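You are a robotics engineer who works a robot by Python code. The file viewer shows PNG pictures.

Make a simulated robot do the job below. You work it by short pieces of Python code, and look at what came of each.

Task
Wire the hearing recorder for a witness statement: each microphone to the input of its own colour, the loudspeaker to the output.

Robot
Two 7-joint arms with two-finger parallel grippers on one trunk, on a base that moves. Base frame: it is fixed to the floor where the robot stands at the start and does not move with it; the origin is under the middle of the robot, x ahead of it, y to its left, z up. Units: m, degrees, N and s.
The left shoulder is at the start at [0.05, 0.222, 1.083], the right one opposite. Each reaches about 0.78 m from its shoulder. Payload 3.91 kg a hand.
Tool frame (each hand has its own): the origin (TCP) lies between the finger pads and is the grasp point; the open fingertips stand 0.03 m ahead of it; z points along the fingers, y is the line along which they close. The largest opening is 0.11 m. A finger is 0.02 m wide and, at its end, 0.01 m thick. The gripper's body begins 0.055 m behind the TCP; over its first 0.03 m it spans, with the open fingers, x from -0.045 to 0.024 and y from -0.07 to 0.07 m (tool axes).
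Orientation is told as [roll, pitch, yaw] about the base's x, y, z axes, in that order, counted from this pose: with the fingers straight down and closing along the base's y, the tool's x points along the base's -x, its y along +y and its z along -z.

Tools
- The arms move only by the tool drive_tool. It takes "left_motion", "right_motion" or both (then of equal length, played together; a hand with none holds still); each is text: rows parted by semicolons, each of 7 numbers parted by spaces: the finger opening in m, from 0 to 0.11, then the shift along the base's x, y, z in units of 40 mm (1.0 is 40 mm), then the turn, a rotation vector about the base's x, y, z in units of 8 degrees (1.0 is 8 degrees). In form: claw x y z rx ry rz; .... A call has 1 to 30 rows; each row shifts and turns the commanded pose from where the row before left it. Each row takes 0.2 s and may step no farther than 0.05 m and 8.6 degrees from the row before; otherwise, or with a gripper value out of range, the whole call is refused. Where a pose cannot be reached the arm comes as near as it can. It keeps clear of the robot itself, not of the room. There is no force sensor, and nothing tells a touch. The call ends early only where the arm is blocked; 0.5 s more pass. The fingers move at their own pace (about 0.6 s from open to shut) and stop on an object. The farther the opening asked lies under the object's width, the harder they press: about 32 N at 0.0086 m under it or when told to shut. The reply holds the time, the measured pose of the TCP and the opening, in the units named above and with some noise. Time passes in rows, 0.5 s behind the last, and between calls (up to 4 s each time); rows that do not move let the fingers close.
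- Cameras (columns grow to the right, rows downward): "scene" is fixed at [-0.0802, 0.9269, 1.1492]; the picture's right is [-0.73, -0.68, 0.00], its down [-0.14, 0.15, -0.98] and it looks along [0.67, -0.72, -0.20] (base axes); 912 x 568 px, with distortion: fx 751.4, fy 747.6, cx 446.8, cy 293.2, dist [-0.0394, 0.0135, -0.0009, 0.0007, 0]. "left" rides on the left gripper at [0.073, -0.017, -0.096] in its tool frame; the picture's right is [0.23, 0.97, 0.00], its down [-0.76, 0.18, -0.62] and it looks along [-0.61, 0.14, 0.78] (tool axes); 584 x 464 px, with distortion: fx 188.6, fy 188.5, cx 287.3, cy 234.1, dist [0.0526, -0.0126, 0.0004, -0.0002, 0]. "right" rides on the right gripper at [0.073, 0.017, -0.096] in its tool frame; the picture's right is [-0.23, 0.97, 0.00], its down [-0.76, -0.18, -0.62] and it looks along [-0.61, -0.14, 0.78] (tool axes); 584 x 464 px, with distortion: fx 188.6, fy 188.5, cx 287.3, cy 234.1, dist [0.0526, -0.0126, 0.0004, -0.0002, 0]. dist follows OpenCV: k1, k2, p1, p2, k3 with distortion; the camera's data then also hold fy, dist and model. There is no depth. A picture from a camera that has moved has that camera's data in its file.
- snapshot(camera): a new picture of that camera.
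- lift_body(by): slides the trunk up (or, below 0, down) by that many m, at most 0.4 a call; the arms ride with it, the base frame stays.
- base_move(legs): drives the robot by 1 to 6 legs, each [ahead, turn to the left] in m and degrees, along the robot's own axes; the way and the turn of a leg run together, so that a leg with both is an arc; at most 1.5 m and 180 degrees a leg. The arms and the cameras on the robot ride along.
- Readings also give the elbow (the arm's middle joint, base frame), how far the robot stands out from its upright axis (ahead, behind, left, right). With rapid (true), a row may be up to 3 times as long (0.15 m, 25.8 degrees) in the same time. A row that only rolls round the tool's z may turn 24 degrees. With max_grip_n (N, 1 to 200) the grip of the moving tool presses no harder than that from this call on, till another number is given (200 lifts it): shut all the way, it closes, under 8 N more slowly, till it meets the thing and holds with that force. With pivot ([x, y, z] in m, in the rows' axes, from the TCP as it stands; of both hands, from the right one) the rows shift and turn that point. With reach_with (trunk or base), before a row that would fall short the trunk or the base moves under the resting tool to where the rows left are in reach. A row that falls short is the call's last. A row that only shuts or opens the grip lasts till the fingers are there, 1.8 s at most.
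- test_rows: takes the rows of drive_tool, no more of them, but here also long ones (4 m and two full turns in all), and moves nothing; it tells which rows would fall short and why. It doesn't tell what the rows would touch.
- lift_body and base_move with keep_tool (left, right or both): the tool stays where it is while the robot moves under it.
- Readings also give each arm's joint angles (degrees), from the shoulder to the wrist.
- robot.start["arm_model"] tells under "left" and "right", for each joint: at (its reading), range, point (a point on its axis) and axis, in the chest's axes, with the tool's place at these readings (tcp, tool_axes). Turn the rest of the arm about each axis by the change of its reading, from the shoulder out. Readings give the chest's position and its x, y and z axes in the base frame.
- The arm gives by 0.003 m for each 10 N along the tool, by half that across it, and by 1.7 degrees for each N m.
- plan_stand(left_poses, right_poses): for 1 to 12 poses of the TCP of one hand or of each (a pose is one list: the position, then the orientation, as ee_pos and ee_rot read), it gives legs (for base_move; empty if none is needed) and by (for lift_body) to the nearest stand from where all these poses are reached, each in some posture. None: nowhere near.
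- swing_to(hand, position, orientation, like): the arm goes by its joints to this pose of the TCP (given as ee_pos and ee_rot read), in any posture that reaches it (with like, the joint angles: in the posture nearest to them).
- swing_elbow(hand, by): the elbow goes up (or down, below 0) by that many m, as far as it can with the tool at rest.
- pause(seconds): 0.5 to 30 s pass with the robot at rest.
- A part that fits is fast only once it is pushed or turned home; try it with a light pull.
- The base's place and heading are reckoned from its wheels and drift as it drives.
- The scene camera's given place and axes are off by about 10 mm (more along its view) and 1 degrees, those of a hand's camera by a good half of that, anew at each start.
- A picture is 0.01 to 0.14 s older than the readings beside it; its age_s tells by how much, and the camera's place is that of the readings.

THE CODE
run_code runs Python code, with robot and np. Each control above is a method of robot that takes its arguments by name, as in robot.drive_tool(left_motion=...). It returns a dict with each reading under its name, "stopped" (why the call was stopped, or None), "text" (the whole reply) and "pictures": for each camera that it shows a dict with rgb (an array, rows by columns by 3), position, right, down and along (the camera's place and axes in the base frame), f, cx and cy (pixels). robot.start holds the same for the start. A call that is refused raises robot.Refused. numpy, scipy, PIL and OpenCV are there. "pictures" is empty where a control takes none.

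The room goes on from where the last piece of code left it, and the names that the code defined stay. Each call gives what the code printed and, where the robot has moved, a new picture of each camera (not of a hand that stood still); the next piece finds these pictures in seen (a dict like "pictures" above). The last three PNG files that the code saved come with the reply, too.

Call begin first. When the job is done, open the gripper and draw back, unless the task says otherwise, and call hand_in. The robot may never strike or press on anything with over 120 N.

Request:
begin()

```text
The code runs in /workdir/runs/start0.
clock: 0.0
left_ee_pos: [0.3306, 0.3942, 1.1303]
left_ee_rot: [0.0, 0.1, 0.0]
left_width: 0.11
left_joint angles: [2.5, 122.3, 18.8, 100.3, 126.5, -102.3, 19.3]
left_elbow: [0.0615, 0.4687, 1.2486]
right_ee_pos: [0.4031, 0.0197, 1.126]
right_ee_rot: [0.0, 0.0, 0.0]
right_width: 0.1101
right_joint angles: [110.6, 5.3, -71.2, 75.6, -73.7, 114.2, -102.8]
right_elbow: [0.3292, -0.2311, 1.1954]
trunk travel left (down, up): [-0.325, 0.157]
robot x, y, heading: [0.0001, -0.0026, 0.1]
stands out: [0.448, 0.293, 0.541, 0.298]
chest position: [-0.0014, -0.0013, 1.0827]
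chest axes: [[1.0, 0.0, 0.0], [0.0, 1.0, 0.0], [0.0, 0.0, 1.0]]
at 0 s; pictures: scene, right, left
```

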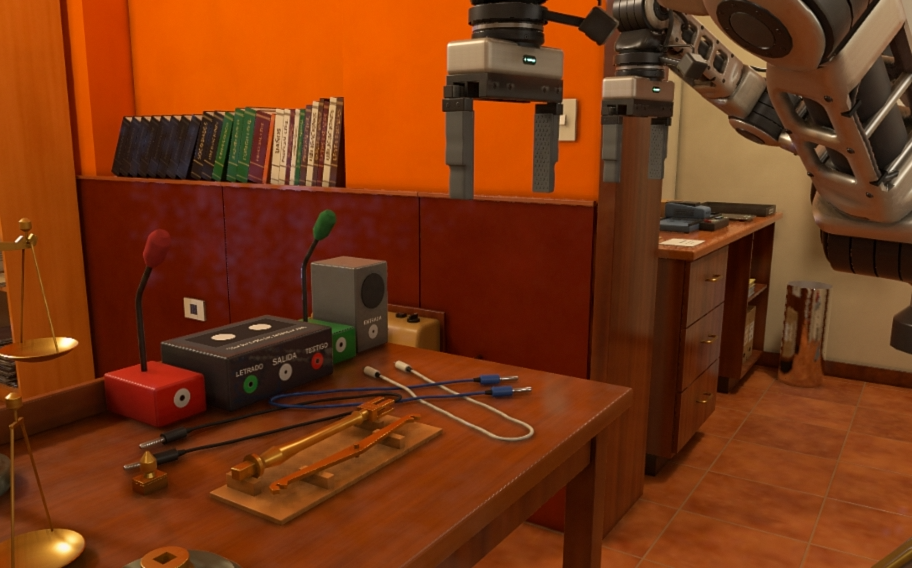

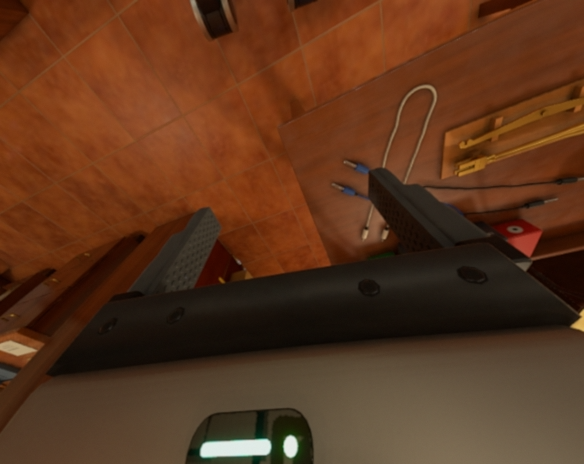

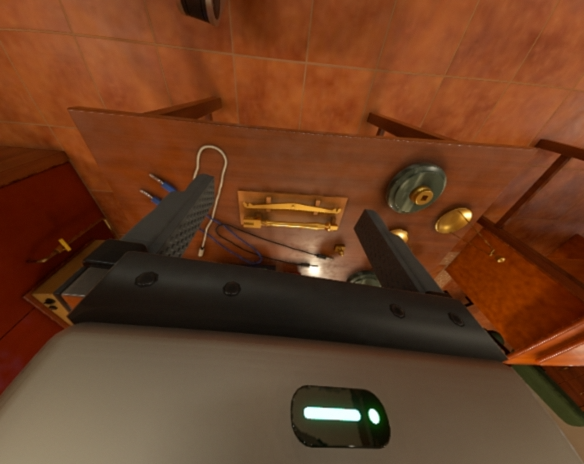

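```python
import cv2, os
from PIL import Image
print(robot.start.keys())
for k,v in robot.start.items():
    if k not in('pictures','text'): print(k,v)
for c,p in robot.start['pictures'].items():
    print(c,{k:(v if k!='rgb' else v.shape) for k,v in p.items()})
def crop(p,x0,y0,x1,y1,s,name):
    im=Image.fromarray(p['rgb'] if isinstance(p,dict) else p).crop((x0,y0,x1,y1))
    im=im.resize((int((x1-x0)*s),int((y1-y0)*s)),Image.BICUBIC); im.save(name)
P0=robot.start['pictures']
crop(P0['scene'],90,200,560,540,3,'a.png')
print(os.getcwd(),os.listdir('.'))
```

```text
dict_keys(['stopped', 'text', 'clock', 'left_ee_pos', 'left_ee_rot', 'left_width', 'left_joint angles', 'left_elbow', 'right_ee_pos', 'right_ee_rot', 'right_width', 'right_joint angles', 'right_elbow', 'trunk travel left (down, up)', 'robot x, y, heading', 'stands out', 'chest position', 'chest axes', 'pictures', 'arm_model'])
stopped None
clock 0.0
left_ee_pos [0.3306, 0.3942, 1.1303]
left_ee_rot [0.0, 0.1, 0.0]
left_width 0.11
left_joint angles [2.5, 122.3, 18.8, 100.3, 126.5, -102.3, 19.3]
left_elbow [0.0615, 0.4687, 1.2486]
right_ee_pos [0.4031, 0.0197, 1.126]
right_ee_rot [0.0, 0.0, 0.0]
right_width 0.1101
right_joint angles [110.6, 5.3, -71.2, 75.6, -73.7, 114.2, -102.8]
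right_elbow [0.3292, -0.2311, 1.1954]
trunk travel left (down, up) [-0.325, 0.157]
robot x, y, heading [0.0001, -0.0026, 0.1]
stands out [0.448, 0.293, 0.541, 0.298]
chest position [-0.0014, -0.0013, 1.0827]
chest axes [[1.0, 0.0, 0.0], [0.0, 1.0, 0.0], [0.0, 0.0, 1.0]]
arm_model {'left': {'at': [2.48, 122.3, 18.83, 100.34, 126.51, -102.25, 19.26], 'range': [[-66.0, 170.0], [-23.0, 147.0], [-147.0, 147.0], [2.0, 144.0], [-164.0, 164.0], [-115.0, 115.0], [-172.0, 172.0]], 'point': [[0.05, 0.1578, 0.0], [0.05, 0.2222, 0.0], [0.0479, 0.2977, 0.0477], [0.0618, 0.4703, 0.1651], [0.1497, 0.4567, 0.1964], [0.3304, 0.3938, 0.238], [0.3305, 0.3938, 0.183]], 'axis': [[0.0, -1.0, 0.0], [0.9991, 0.0, 0.0433], [0.0231, -0.8453, -0.5338], [0.3571, 0.5057, -0.7853], [-0.9228, 0.3214, -0.2127], [-0.3289, -0.9444, -0.0001], [-0.0005, 0.0001, 1.0]], 'slides': [False, False, False, False, False, False, False], 'tcp': [0.3305, 0.3938, 0.048], 'tool_axes': [[-1.0, -0.0011, -0.0005], [-0.0011, 1.0, -0.0001], [0.0005, -0.0001, -1.0]]}, 'right': {'at': [110.57, 5.27, -71.17, 75.56, -73.72, 114.18, -102.76], 'range': [[-66.0, 170.0], [-23.0, 147.0], [-147.0, 147.0], [2.0, 144.0], [-164.0, 164.0], [-115.0, 115.0], [-172.0, 172.0]], 'point': [[0.05, -0.1578, 0.0], [0.05, -0.2222, 0.0], [0.1332, -0.2304, 0.0312], [0.3268, -0.2308, 0.1108], [0.3636, -0.1552, 0.1536], [0.4031, 0.019, 0.2338], [0.4031, 0.019, 0.1788]], 'axis': [[0.0, -1.0, 0.0], [0.3513, 0.0, -0.9363], [0.9323, -0.0919, 0.3498], [-0.3603, -0.3214, 0.8757], [0.2016, 0.8897, 0.4095], [-0.9753, 0.221, 0.0], [0.0, 0.0, -1.0]], 'slides': [False, False, False, False, False, False, False], 'tcp': [0.4031, 0.019, 0.0438], 'tool_axes': [[-1.0, 0.0002, 0.0], [0.0002, 1.0, 0.0], [0.0, 0.0, -1.0]]}}
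scene {'position': array([-0.0802,  0.9269,  1.1492]), 'right': array([-0.7335, -0.6797,  0.    ]), 'down': array([-0.1356,  0.1463, -0.9799]), 'along': array([ 0.666 , -0.7188, -0.1995]), 'f': 751.4, 'cx': 446.8, 'cy': 293.2, 'fy': 747.6, 'dist': array([-0.0394,  0.0135, -0.0009,  0.0007,  0.    ]), 'model': 'radial', 'age_s': 0.054, 'rgb': (568, 912, 3)}
right {'position': array([0.3318, 0.0364, 1.2236]), 'right': array([2.273e-01, 9.738e-01, 8.000e-04]), 'down': array([ 0.7618, -0.1783,  0.6228]), 'along': array([ 0.6067, -0.141 , -0.7823]), 'f': 188.6, 'cx': 287.3, 'cy': 234.1, 'fy': 188.5, 'dist': array([ 0.0526, -0.0126,  0.0004, -0.0002,  0.    ]), 'model': 'radial', 'age_s': 0.038, 'rgb': (464, 584, 3)}
left {'position': array([0.2568, 0.3778, 1.2265]), 'right': array([-2.267e-01,  9.740e-01, -6.000e-04]), 'down': array([0.7612, 0.1776, 0.6238]), 'along': array([ 0.6076,  0.1409, -0.7817]), 'f': 188.6, 'cx': 287.3, 'cy': 234.1, 'fy': 188.5, 'dist': array([ 0.0526, -0.0126,  0.0004, -0.0002,  0.    ]), 'model': 'radial', 'age_s': 0.042, 'rgb': (464, 584, 3)}
/workdir/runs/start0 ['now.json', '.link', '.new', 'a.png', '.mark', '.shown', 'printed.txt', 'pics']
at 0 s; pictures: a.png
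```

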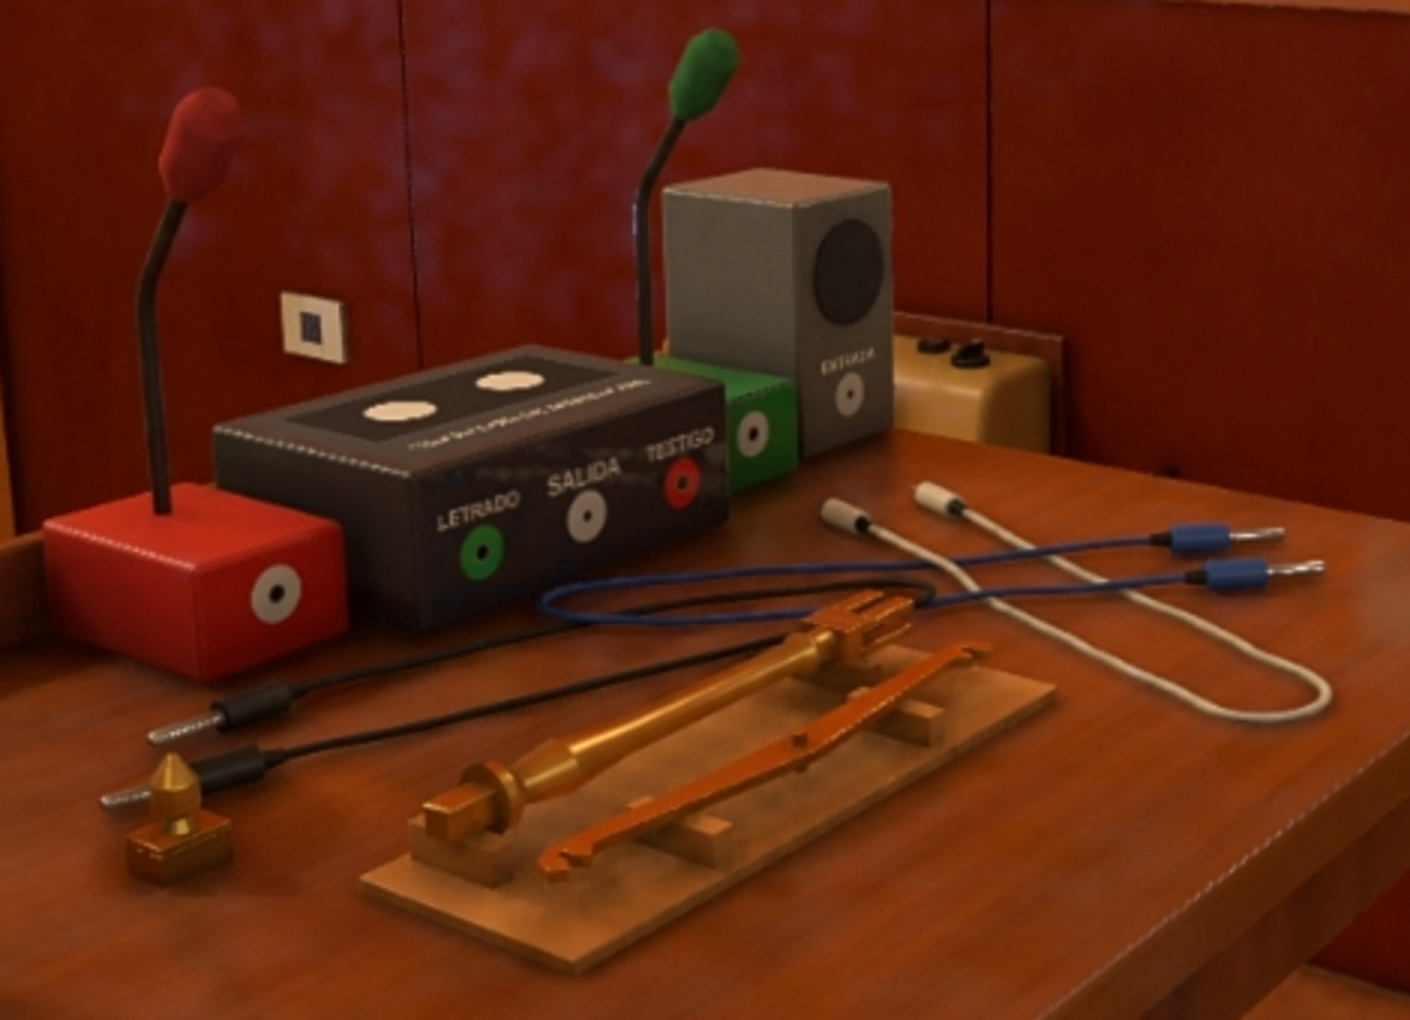

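```python
from scipy.spatial.transform import Rotation as Rot
def K(p): return np.array([[p['f'],0,p['cx']],[0,p.get('fy',p['f']),p['cy']],[0,0,1.]])
def Rm(p): return np.array([p['right'],p['down'],p['along']]).T
def ray(p,u,v):
    x=cv2.undistortPointsIter(np.array([[[u,v]]],float),K(p),np.array(p['dist']),None,None,(3,100,1e-9))[0,0]
    d=Rm(p)@np.array([x[0],x[1],1]); return np.array(p['position']),d/np.linalg.norm(d)
def onz(p,u,v,z):
    o,d=ray(p,u,v); return o+d*(z-o[2])/d[2]
def tri(*obs):
    A=np.zeros((3,3));b=np.zeros(3);rs=[]
    for p,u,v in obs:
        o,d=ray(p,u,v);M=np.eye(3)-np.outer(d,d);A+=M;b+=M@o;rs.append((o,M))
    X=np.linalg.solve(A,b)
    return X,[round(float(np.linalg.norm(M@(X-o))),4) for o,M in rs]
def proj(p,X):
    X=np.atleast_2d(X);Xc=(X-p['position'])@Rm(p)
    return cv2.projectPoints(Xc.astype(float),np.zeros(3),np.zeros(3),K(p),np.array(p['dist']))[0][:,0]
np.set_printoptions(precision=4,suppress=True)
S,R_,L_=P0['scene'],P0['right'],P0['left']
print('corner',tri((S,632,389),(R_,280,125),(L_,68,108)))
print('blue1',tri((S,490,380),(R_,349,190),(L_,155,199)))
print('blue2',tri((S,502,392),(R_,361,169),(L_,168,187)))
print('board corner',tri((S,442,430),(R_,444,130),(L_,238,190)))
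crop(R_,270,60,584,280,4,'a.png');crop(L_,60,90,500,300,3,'b.png')
```

```text
corner (array([0.3964, 0.0115, 0.8092]), [0.0143, 0.0057, 0.0087])
blue1 (array([0.5548, 0.1305, 0.8151]), [0.0144, 0.0017, 0.0146])
blue2 (array([0.5137, 0.1592, 0.8128]), [0.0117, 0.0022, 0.0098])
board corner (array([0.4809, 0.3132, 0.81  ]), [0.0121, 0.0069, 0.0058])
at 0 s; pictures: a.png, b.png
```

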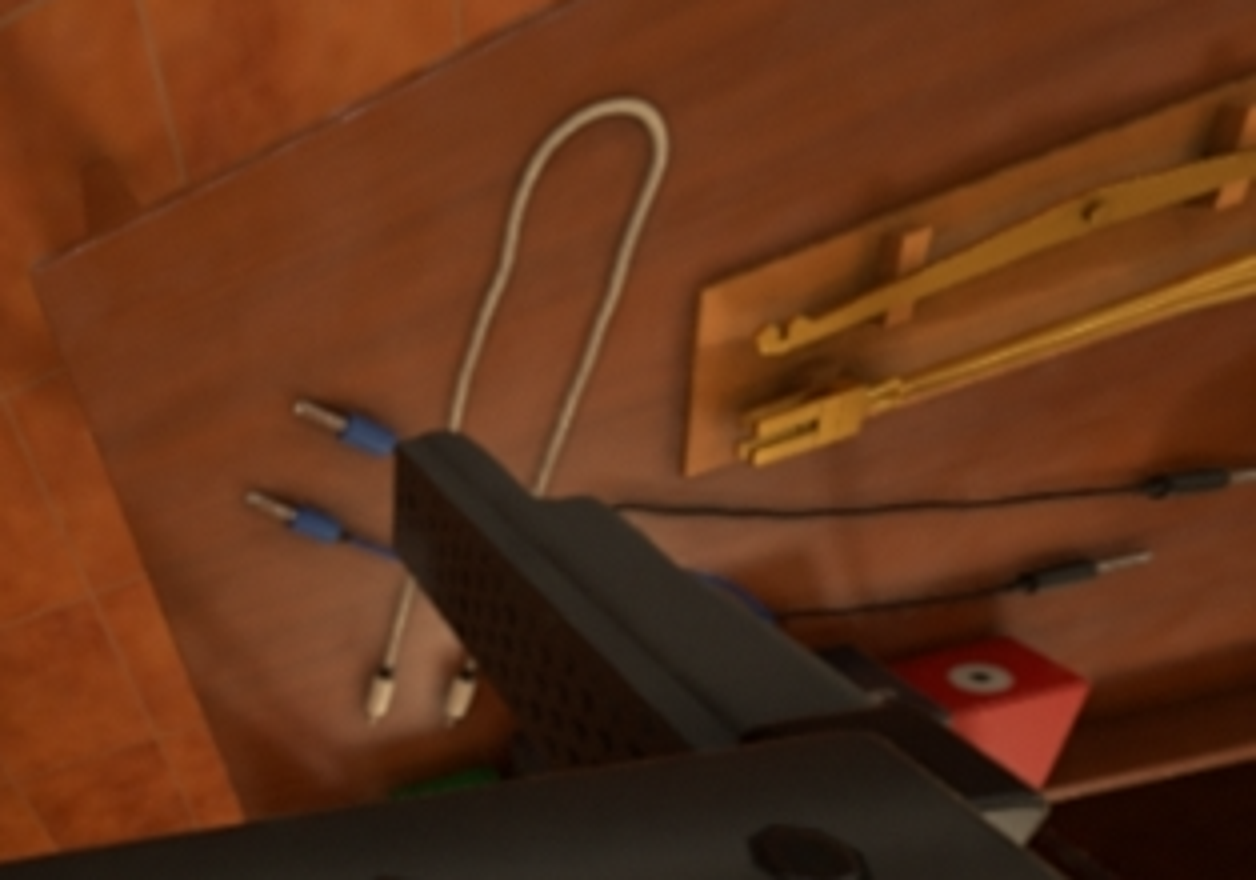

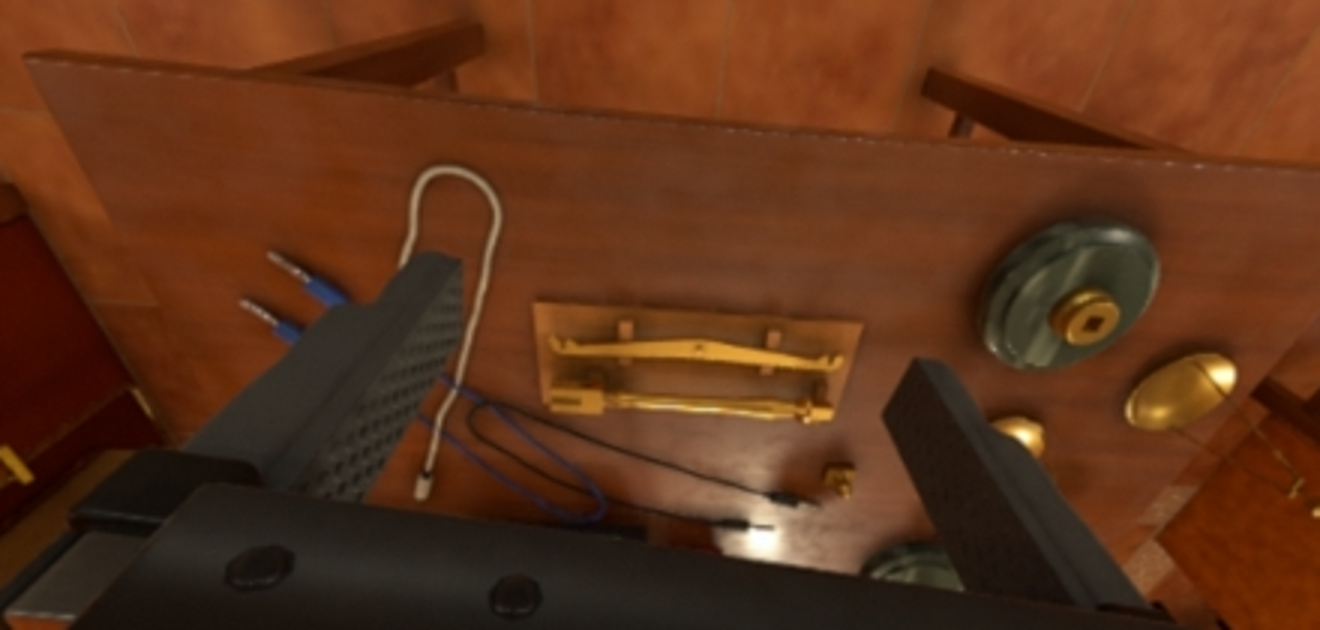

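```python
def ortho(p,z,x0,x1,y0,y1,res=0.001,grid=0.05):
    xs=np.arange(x1,x0,-res);ys=np.arange(y1,y0,-res)
    Y,X=np.meshgrid(ys,xs)
    P=np.stack([X.ravel(),Y.ravel(),np.full(X.size,z)],1)
    Xc=(P-p['position'])@Rm(p)
    k1,k2,p1,p2,k3=p['dist']
    x=Xc[:,0]/Xc[:,2];y=Xc[:,1]/Xc[:,2];r2=x*x+y*y
    f=1+k1*r2+k2*r2*r2
    u=(x*f+2*p1*x*y+p2*(r2+2*x*x))*p['f']+p['cx'];v=(y*f+p1*(r2+2*y*y)+2*p2*x*y)*p['fy']+p['cy']
    bad=(Xc[:,2]<0.01)|(r2>4.5);u[bad]=-10
    im=cv2.remap(p['rgb'],u.reshape(X.shape).astype(np.float32),v.reshape(X.shape).astype(np.float32),cv2.INTER_CUBIC)
    im=np.ascontiguousarray(im)
    if grid:
        ov=im.copy()
        for gx in np.arange(np.ceil(x0/grid)*grid,x1,grid):
            r=int(round((x1-gx)/res));cv2.line(ov,(0,r),(im.shape[1],r),(255,255,255),1);cv2.putText(im,'%.2f'%gx,(2,r-2),0,0.4,(0,255,255),1)
        for gy in np.arange(np.ceil(y0/grid)*grid,y1,grid):
            c=int(round((y1-gy)/res));cv2.line(ov,(c,0),(c,im.shape[0]),(255,255,255),1);cv2.putText(im,'%.2f'%gy,(c+2,12),0,0.4,(0,255,255),1)
        im=cv2.addWeighted(im,0.8,ov,0.2,0)
    return im
def save(a,n): Image.fromarray(a).save(n)
print(tri((R_,280,126),(L_,68,108)),tri((R_,444,131),(L_,238,190)),tri((R_,345,162),(L_,150,175)),tri((R_,332,184),(L_,140,190)))
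save(ortho(L_,0.79,0.25,1.0,-0.1,1.1),'a.png');save(ortho(R_,0.79,0.25,1.0,-0.1,1.1),'b.png');save(ortho(S,0.79,0.25,1.0,-0.1,1.1),'c.png')
```

```text
(array([0.3908, 0.0078, 0.8105]), [0.0021, 0.0021]) (array([0.4758, 0.309 , 0.8112]), [0.0003, 0.0003]) (array([0.4841, 0.124 , 0.8181]), [0.0019, 0.0019]) (array([0.5273, 0.0942, 0.8172]), [0.0014, 0.0014])
at 0 s; pictures: a.png, b.png, c.png
```

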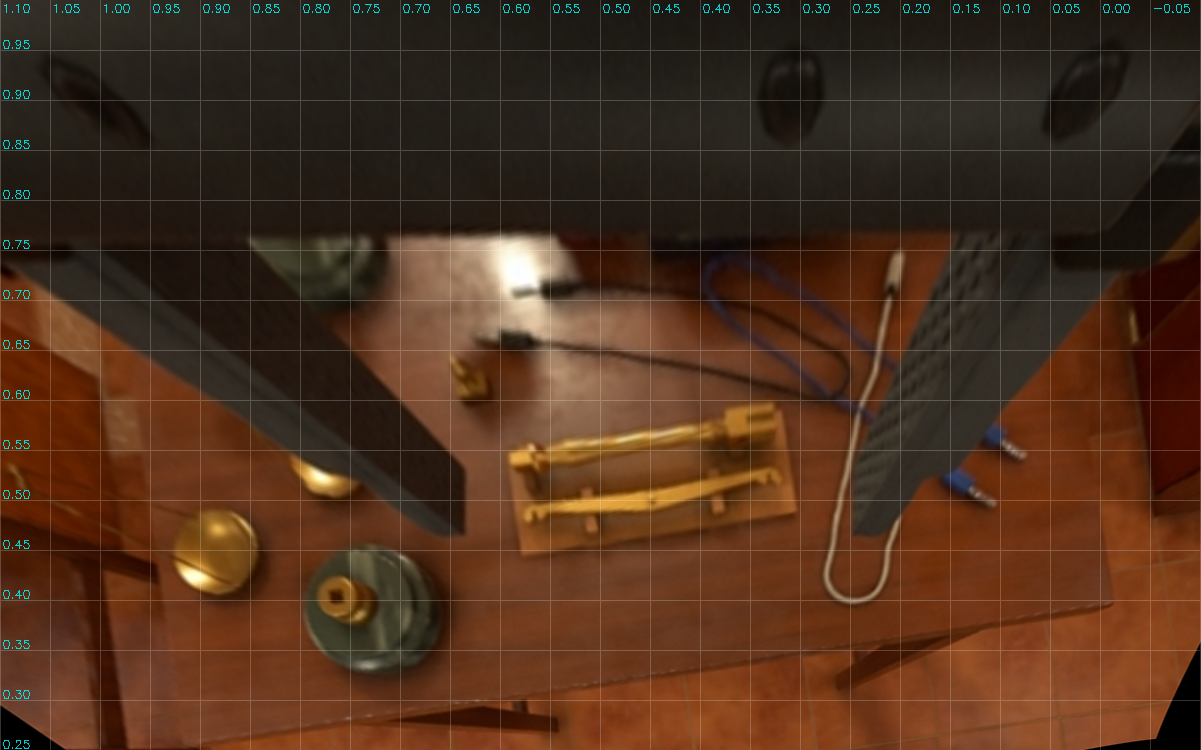

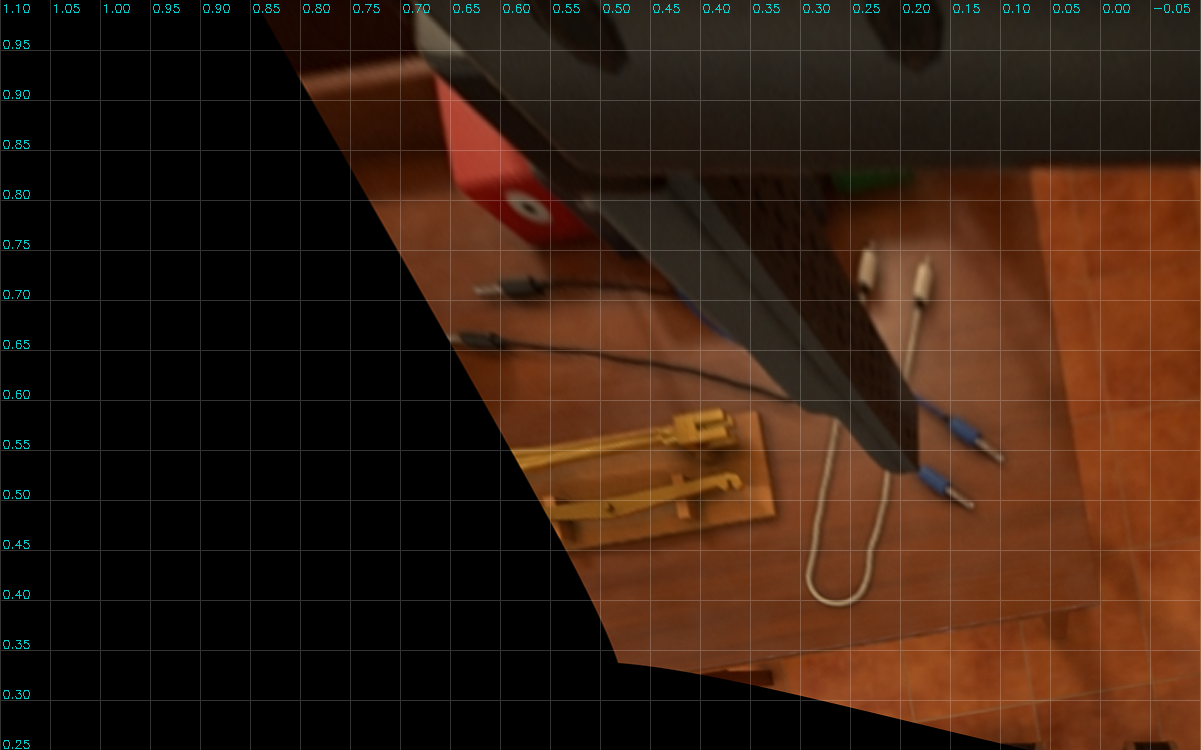

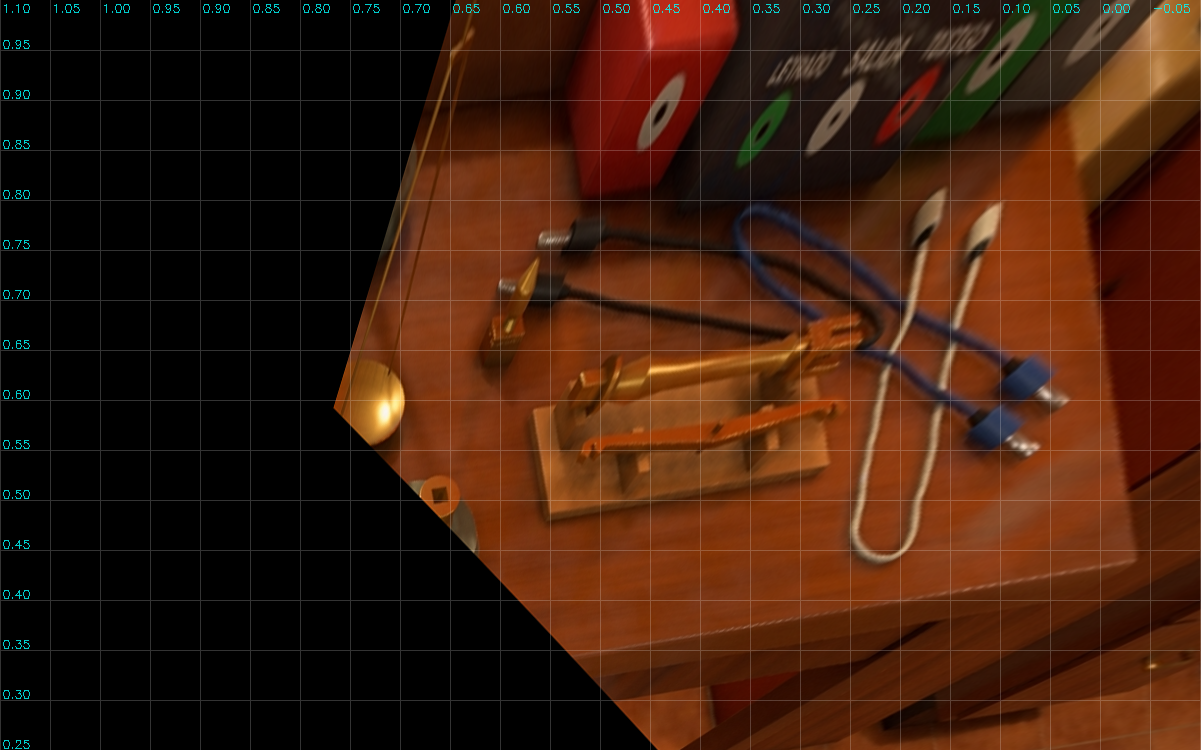

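```python
R0=np.diag([-1.,1,-1])
def RT(r,p,y): return Rot.from_euler('xyz',[r,p,y],degrees=True).as_matrix()@R0
def eul(R): return Rot.from_matrix(R@R0.T).as_euler('xyz',degrees=True)
st=dict(robot.start)
def upd(r):
    global st
    st.update({k:v for k,v in r.items() if k!='pictures'})
    if r.get('stopped'): print('STOPPED:',r['stopped'])
    return r
def pose(h): return np.array(st[h+'_ee_pos']),RT(*st[h+'_ee_rot'])
W={'left':0.11,'right':0.11}
def mkrows(p0,Ra,p1,Rb,w,step=0.03,astep=7,n=None):
    dp=np.array(p1)-p0;rv=Rot.from_matrix(Rb@Ra.T).as_rotvec(degrees=True)
    if n is None: n=int(max(1,np.ceil(np.linalg.norm(dp)/step),np.ceil(np.linalg.norm(rv)/astep)))
    return [[w,*(dp/n/0.04),*(rv/n/8)] for i in range(n)]
def txt(rows): return '; '.join(' '.join('%.5f'%x for x in r) for r in rows)
def show(h=None):
    for hh in ([h] if h else ['left','right']):
        print(hh,st[hh+'_ee_pos'],st[hh+'_ee_rot'],'w',st[hh+'_width'],'q',st[hh+'_joint angles'],'elb',st[hh+'_elbow'])
def drive(h,rows,**kw):
    r=None
    for i in range(0,len(rows),30):
        r=upd(robot.drive_tool(**{h+'_motion':txt(rows[i:i+30])},**kw))
        if r.get('stopped'): break
    return r
def move(h,p=None,R=None,w=None,step=0.03,astep=7,**kw):
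    p0,Ra=pose(h)
    if w is not None: W[h]=w
    return drive(h,mkrows(p0,Ra,p0 if p is None else p,Ra if R is None else R,W[h],step,astep),**kw)
def test(h,p,R):
    p0,Ra=pose(h)
    r=robot.test_rows(**{h+'_motion':txt(mkrows(p0,Ra,p,R,W[h],0.045,8))});return r['text']
def snap(c):
    r=robot.snapshot(camera=c);upd(r);return r['pictures'][c]
print('legs',onz(L_,220,100,0),onz(L_,370,115,0))
print(test('left',[0.45,0.36,1.08],RT(0,-30,0)))
print(test('right',[0.5,0.05,1.08],RT(0,-30,10)))
for ps in [[[0.76,0.55,0.865,0,-30,9]],[[0.82,0.14,0.865,0,-30,9]],[[0.76,0.55,0.865,0,-30,9],[0.82,0.14,0.865,0,-30,9]]]:
    print(robot.plan_stand(left_poses=ps)['text']); print(robot.plan_stand(right_poses=ps)['text'])
```

```text
legs [0.4172 0.0538 0.    ] [0.3001 0.849  0.    ]
every row is in reach
every row is in reach
legs: [[0.0, 63.4], [0.3354, 0.0], [0.0, -63.4]]
by: 0.0
legs: [[0.0, 74.1], [0.546, 0.0], [0.0, -59.1]]
by: 0.0
legs: [[0.0, -45.0], [0.3182, 0.0], [0.0, 45.0]]
by: 0.0
legs: [[0.0, 63.4], [0.3354, 0.0], [0.0, -48.4]]
by: 0.0
legs: [[0.0, 71.6], [0.2372, 0.0], [0.0, -131.6]]
by: 0.0
legs: [[0.0, 71.6], [0.4743, 0.0], [0.0, -41.6]]
by: 0.0
at 0 s; pictures: scene
```

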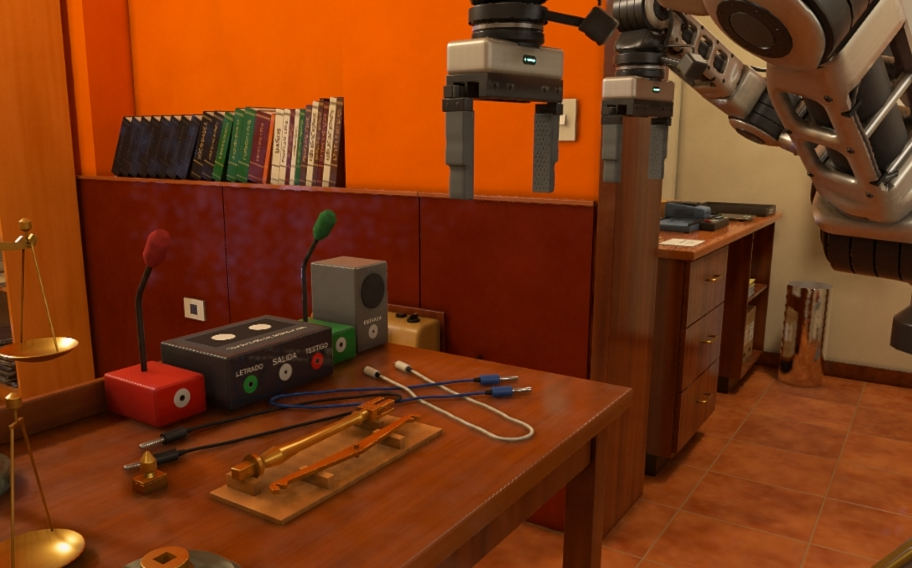

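```python
r=move('left',[0.47,0.38,1.06],RT(0,-35,0));print(r['text'])
r=move('right',[0.53,0.06,1.04],RT(0,-35,15));show()
```

```text
clock: 1.7
left_ee_pos: [0.4687, 0.3786, 1.0609]
left_ee_rot: [0.1, -34.9, 0.1]
left_width: 0.11
left_joint angles: [-10.1, 116.1, 19.3, 109.1, 99.6, -57.8, 30.8]
left_elbow: [0.0917, 0.4867, 1.2153]
right_ee_pos: [0.403, 0.0197, 1.1261]
right_ee_rot: [0.0, 0.0, 0.0]
right_width: 0.1101
right_joint angles: [110.6, 5.3, -71.2, 75.6, -73.7, 114.2, -102.8]
right_elbow: [0.3292, -0.2311, 1.1954]
left joints allow a turn about the tool's z of: [200.0, -160.0]
trunk travel left (down, up): [-0.325, 0.157]
robot x, y, heading: [0.0001, -0.0026, 0.1]
stands out: [0.494, 0.293, 0.558, 0.298]
chest position: [-0.0015, -0.0013, 1.0827]
chest axes: [[1.0, 0.0, 0.0001], [0.0, 1.0, 0.0], [-0.0001, 0.0, 1.0]]
left [0.469, 0.3783, 1.0611] [0.1, -34.9, 0.1] w 0.11 q [-10.2, 116.1, 19.3, 109.1, 99.6, -57.7, 30.9] elb [0.0904, 0.4865, 1.2157]
right [0.5307, 0.059, 1.0392] [0.1, -35.0, 14.8] w 0.1101 q [106.1, 7.6, -89.5, 82.6, -105.2, 77.7, -117.0] elb [0.3359, -0.2422, 1.1662]
at 3 s; pictures: scene, right, left
```

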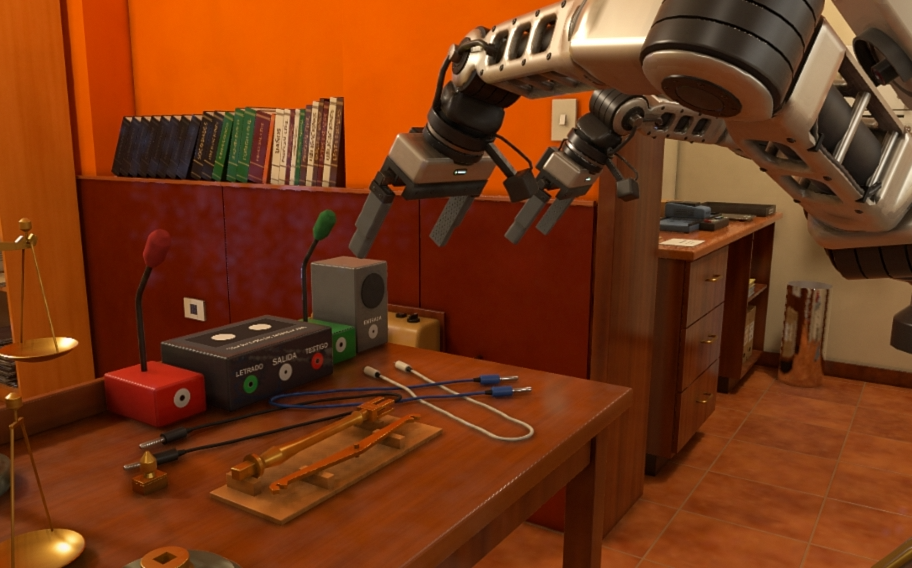

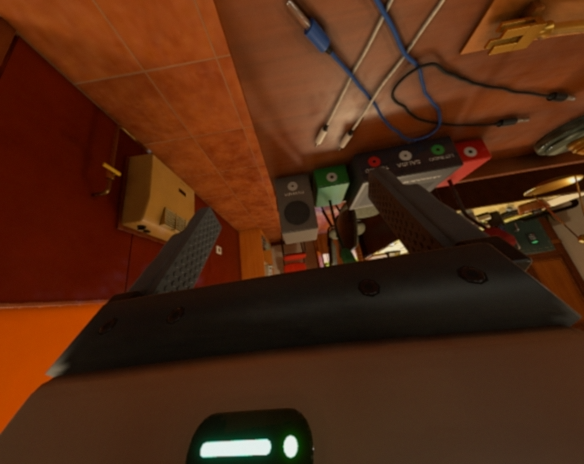

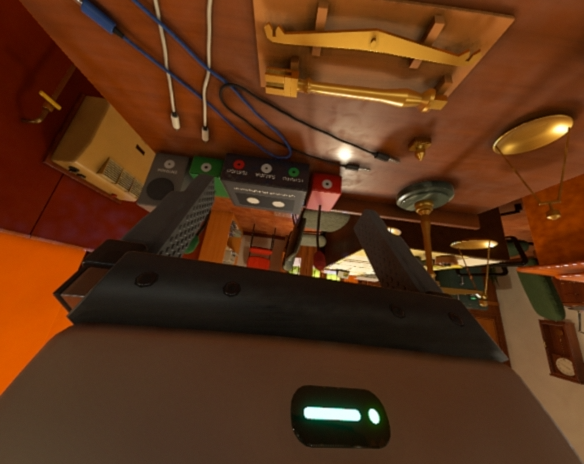

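```python
P1=dict(seen)
def cropg(p,x0,y0,x1,y1,s,name,g=10,marks=None,gamma=0.8):
    a=p['rgb'][y0:y1,x0:x1]
    a=cv2.resize(a,None,fx=s,fy=s,interpolation=cv2.INTER_CUBIC)
    a=(255*(a/255.)**gamma).astype(np.uint8)
    if g:
      for u in range(int(np.ceil(x0/g))*g,x1,g):
        c=int((u-x0+0.5)*s);cv2.line(a,(c,0),(c,8),(0,255,255),1);cv2.putText(a,str(u),(c-10,20),0,0.35,(0,255,255),1)
      for v in range(int(np.ceil(y0/g))*g,y1,g):
        c=int((v-y0+0.5)*s);cv2.line(a,(0,c),(8,c),(0,255,255),1);cv2.putText(a,str(v),(10,c+4),0,0.35,(0,255,255),1)
    if marks is not None:
        for u,v in marks:
            cv2.drawMarker(a,(int(round((u-x0+0.5)*s-0.5)),int(round((v-y0+0.5)*s-0.5))),(0,255,255),cv2.MARKER_CROSS,9,1)
    save(a,name)
cropg(P1['right'],270,0,500,200,6,'a.png');cropg(P1['left'],130,0,400,220,5,'b.png')
```

```text
at 3 s; pictures: a.png, b.png
```

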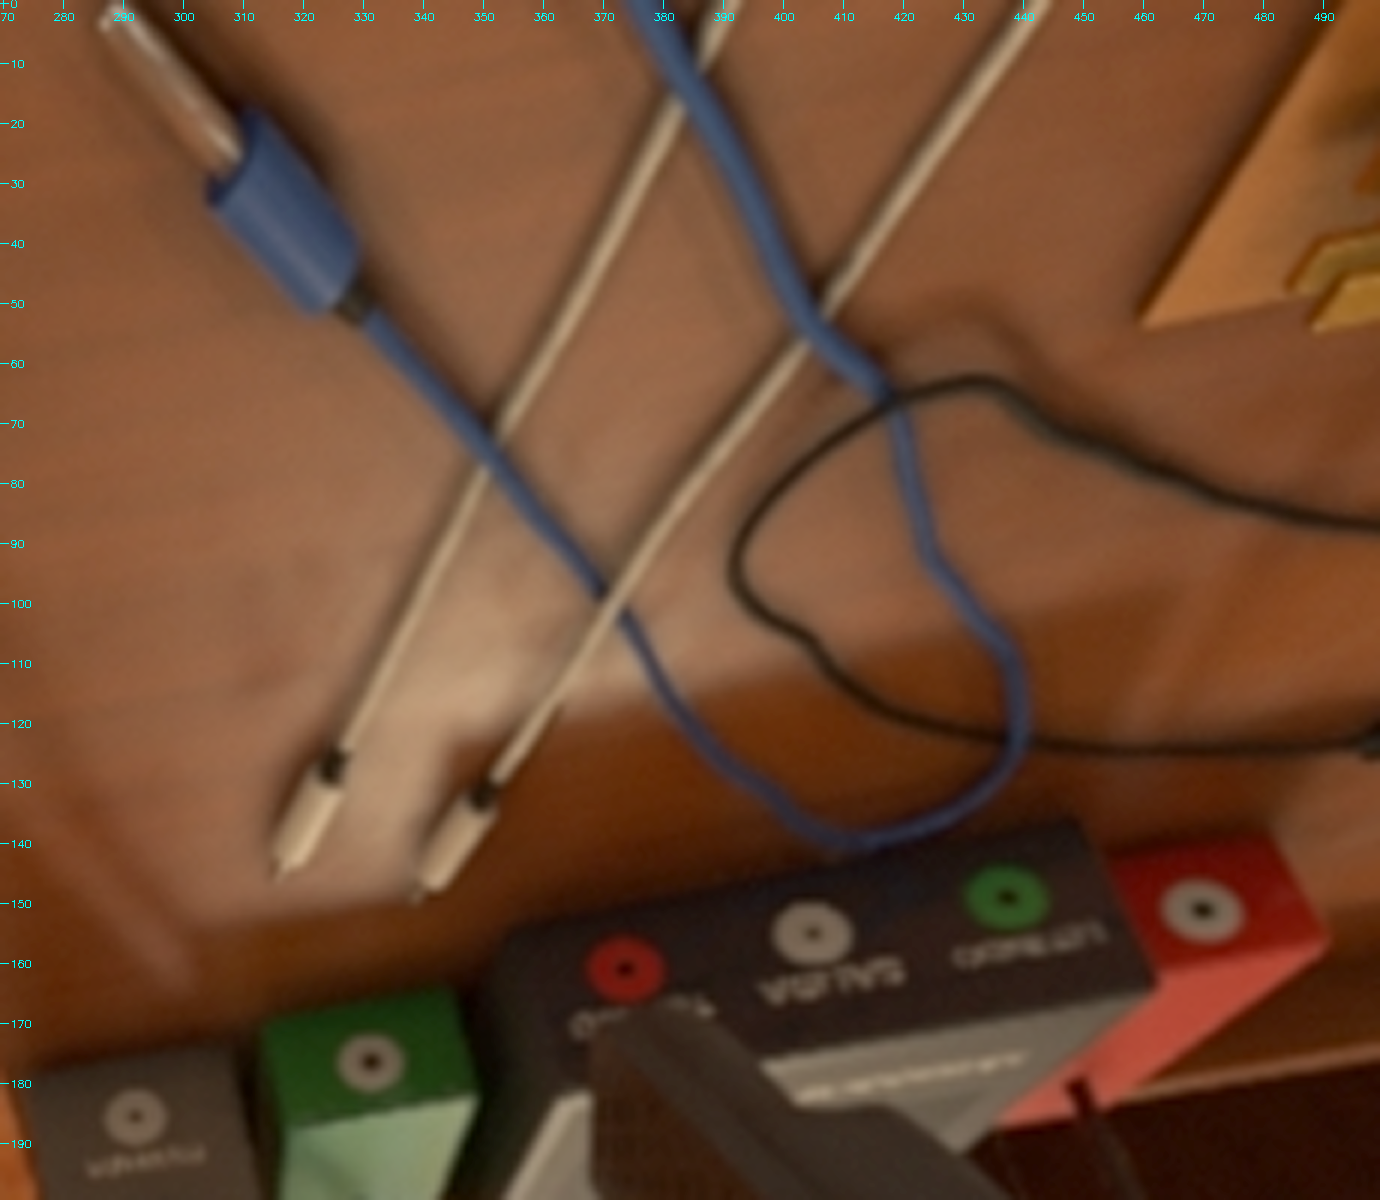

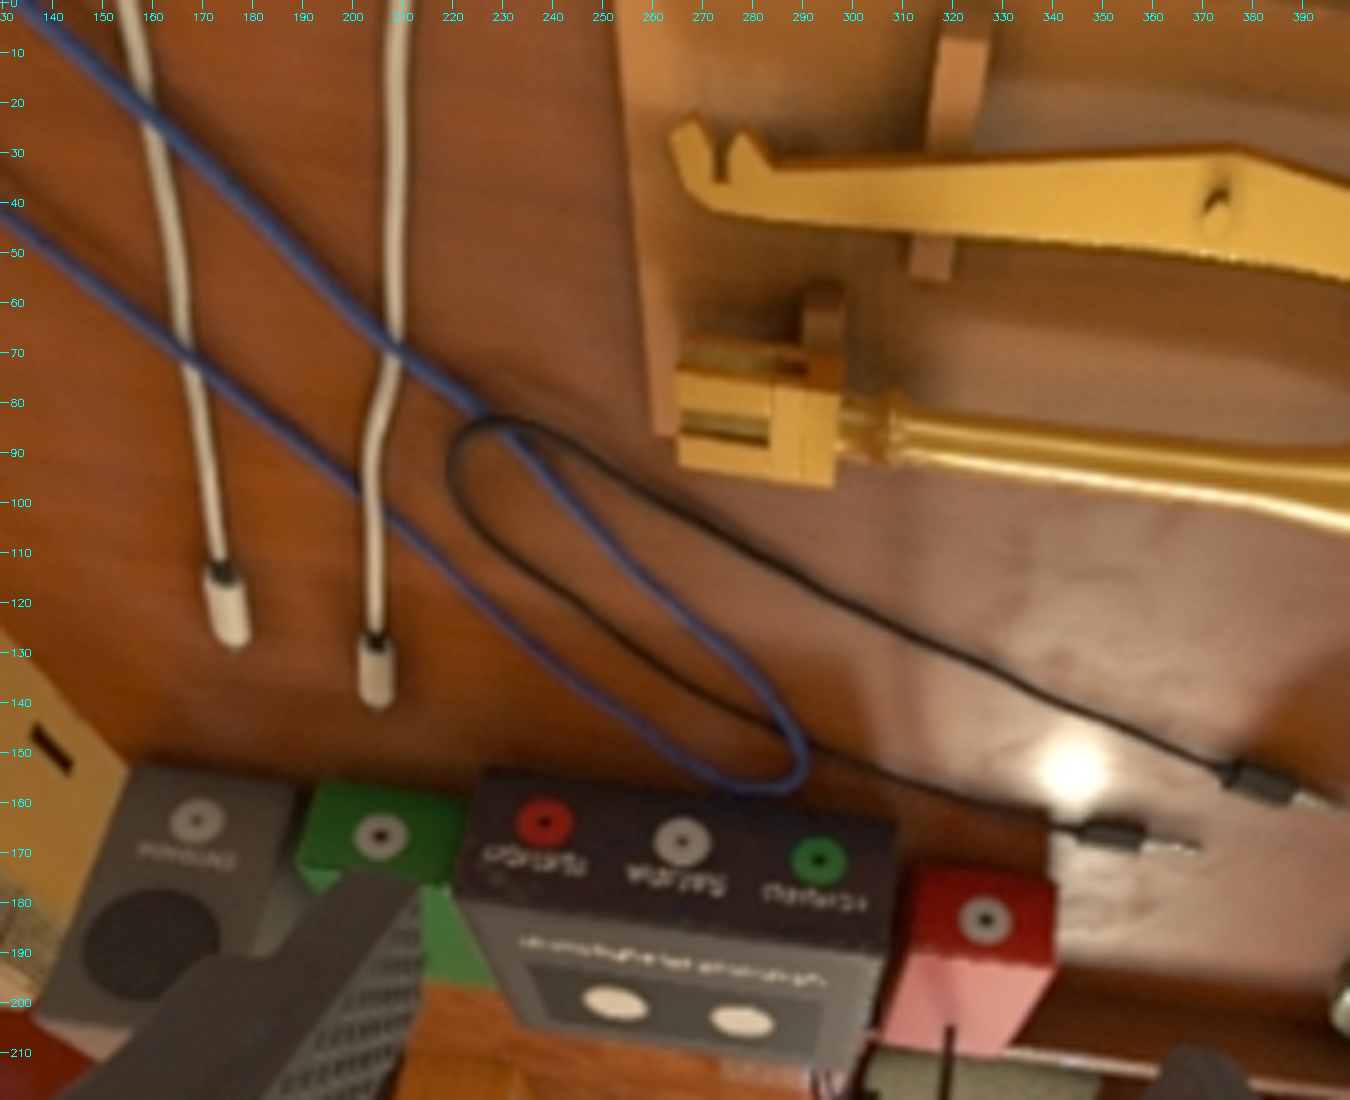

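```python
R1,L1,S1=P1['right'],P1['left'],P1['scene']
def c2(x0,y0,s,X,Y): return (x0+(X+0.5)/s-0.5,y0+(Y+0.5)/s-0.5)
rr=lambda X,Y:(R1,*c2(270,0,6,X,Y)); ll=lambda X,Y:(L1,*c2(130,0,5,X,Y)); ss=lambda X,Y:(S,*c2(90,200,3,X,Y))
obs={'spk':(rr(135,1116),ll(196,820),ss(850,394)),'gmic':(rr(371,1062),ll(380,836),ss(753,434)),'TEST':(rr(625,968),ll(544,822),ss(682,483)),
'SAL':(rr(812,933),ll(682,842),ss(587,516)),'LET':(rr(1007,897),ll(818,860),ss(482,552)),'rmic':(rr(1202,909),ll(985,920),ss(276,593)),
'W1boot':(rr(333,766),ll(221,571),ss(958,508)),'W2boot':(rr(485,795),ll(375,641),ss(864,523)),
'recTL':(rr(1157,985),ll(895,955),ss(411,475)),'recBL':(rr(1077,820),ll(897,822),ss(420,633)),'rmicTL':(rr(1330,940),ll(1055,965),ss(197,572)),'rmicBL':(rr(1265,838),ll(1055,880),ss(202,683))}
for k,o in obs.items(): print(k,tri(*o[:2]),tri(*o))
save(ortho(L1,0.812,0.4,0.9,0.0,0.75,0.0006),'a.png');save(ortho(R1,0.812,0.4,0.9,0.0,0.75,0.0006),'b.png')
```

```text
spk (array([0.8067, 0.1192, 0.8364]), [0.0014, 0.0014]) (array([0.8204, 0.1207, 0.8336]), [0.0034, 0.0092, 0.0113])
gmic (array([0.7835, 0.2087, 0.8358]), [0.0012, 0.0012]) (array([0.7947, 0.2118, 0.8339]), [0.0034, 0.0082, 0.0104])
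TEST (array([0.7416, 0.2882, 0.8348]), [0.0005, 0.0005]) (array([0.7504, 0.2922, 0.8339]), [0.0041, 0.0071, 0.01])
SAL (array([0.7316, 0.3505, 0.8346]), [0.0002, 0.0002]) (array([0.7397, 0.355 , 0.834 ]), [0.0043, 0.0064, 0.0096])
LET (array([0.7203, 0.412 , 0.8354]), [0.0002, 0.0002]) (array([0.7287, 0.4176, 0.8344]), [0.0044, 0.0064, 0.0095])
rmic (array([0.7343, 0.4981, 0.8364]), [0.0002, 0.0002]) (array([0.7439, 0.5059, 0.8346]), [0.0048, 0.0062, 0.0091])
W1boot (array([0.6756, 0.1696, 0.8078]), [0.0003, 0.0003]) (array([0.6822, 0.1725, 0.8085]), [0.0052, 0.007, 0.0118])
W2boot (array([0.6884, 0.2211, 0.8089]), [0.0003, 0.0003]) (array([0.6952, 0.2242, 0.8096]), [0.0051, 0.0069, 0.0115])
recTL (array([0.7225, 0.4531, 0.8731]), [0.0002, 0.0002]) (array([0.7248, 0.4545, 0.8767]), [0.0041, 0.0047, 0.0088])
recBL (array([0.7177, 0.4457, 0.8081]), [0.0004, 0.0004]) (array([0.7256, 0.4515, 0.8071]), [0.0042, 0.0065, 0.0097])
rmicTL (array([0.7295, 0.5325, 0.8562]), [0.0005, 0.0005]) (array([0.7392, 0.5413, 0.8541]), [0.0039, 0.0063, 0.0082])
rmicBL (array([0.7304, 0.5301, 0.81  ]), [0.0009, 0.0009]) (array([0.7419, 0.5405, 0.8061]), [0.0041, 0.0077, 0.0094])
at 3 s; pictures: a.png, b.png
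```

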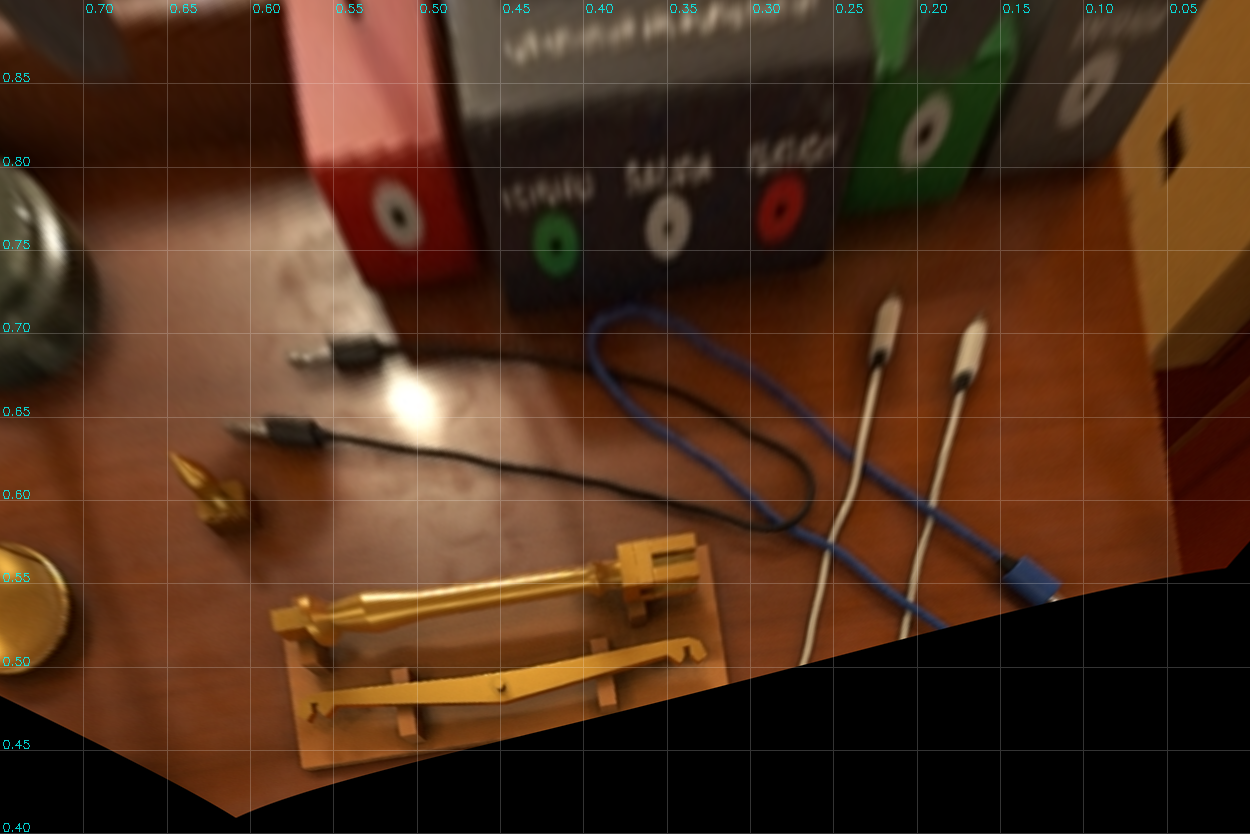

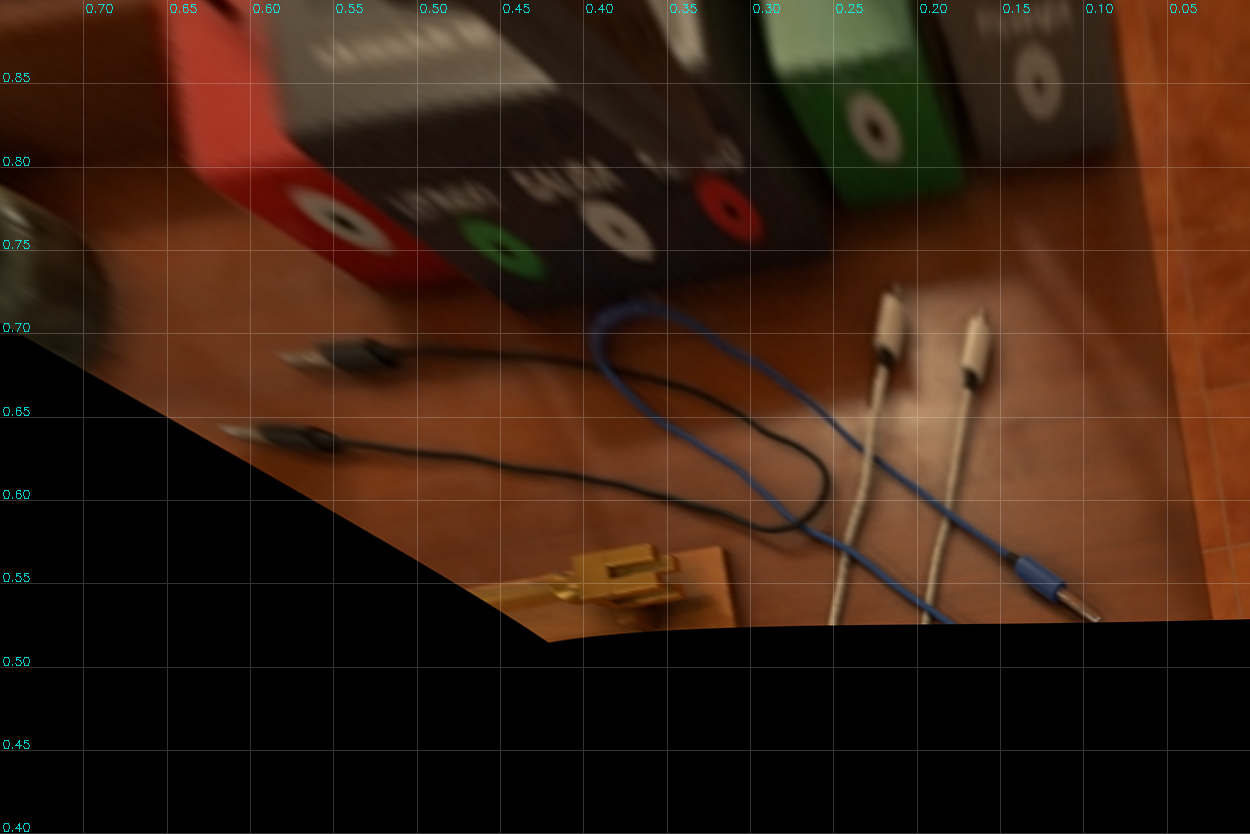

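```python
print(test('right',[0.36,-0.15,1.05],RT(0,40,0)))
print(test('right',[0.36,-0.15,1.05],RT(0,25,0)))
print(test('right',[0.36,-0.15,1.05],RT(0,-20,90)))
print(test('right',[0.36,-0.15,1.05],RT(0,-20,140)))
print(test('right',[0.36,-0.15,1.05],RT(0,-20,-90)))
```

```text
every row is in reach
every row is in reach
right hand would fall short: row 7, 8, 9, 10 (row 7: joint 7 at its end (1 is at the shoulder); short by 0.006 m and 2.0 degrees; another posture of the arm reaches the last pose; with reach_with the robot looks for a place from which the rows are in reach)
right hand would fall short: row 7, 8, 9, 10, 11, 12, 13, 14, 15, 16 (row 7: joint 7 at its end (1 is at the shoulder); short by 0.011 m and 6.0 degrees; another posture of the arm reaches the last pose; with reach_with the robot looks for a place from which the rows are in reach)
every row is in reach
at 3 s; pictures: scene
```

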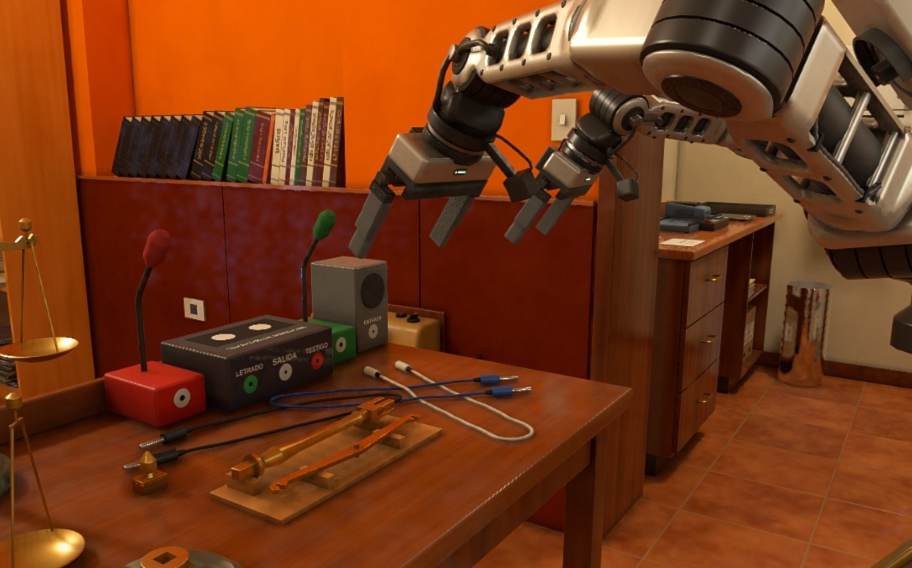

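```python
move('right',[0.38,-0.1,1.07],RT(0,0,0));Pa=snap('right')
move('right',[0.33,-0.1,1.07],RT(0,45,0));show()
Pb=snap('right');save(cv2.resize(Pb['rgb'],None,fx=2,fy=2),'a.png')
```

```text
left [0.469, 0.3783, 1.0611] [0.0, -34.9, 0.1] w 0.11 q [-10.2, 116.2, 19.4, 109.0, 99.7, -57.7, 30.8] elb [0.093, 0.4864, 1.2133]
right [0.3303, -0.0976, 1.0695] [-0.5, 45.1, -0.2] w 0.1101 q [109.2, 26.8, -94.1, 87.8, -30.5, 114.1, -107.4] elb [0.3091, -0.3386, 1.1703]
at 7 s; pictures: scene, right, a.png
```

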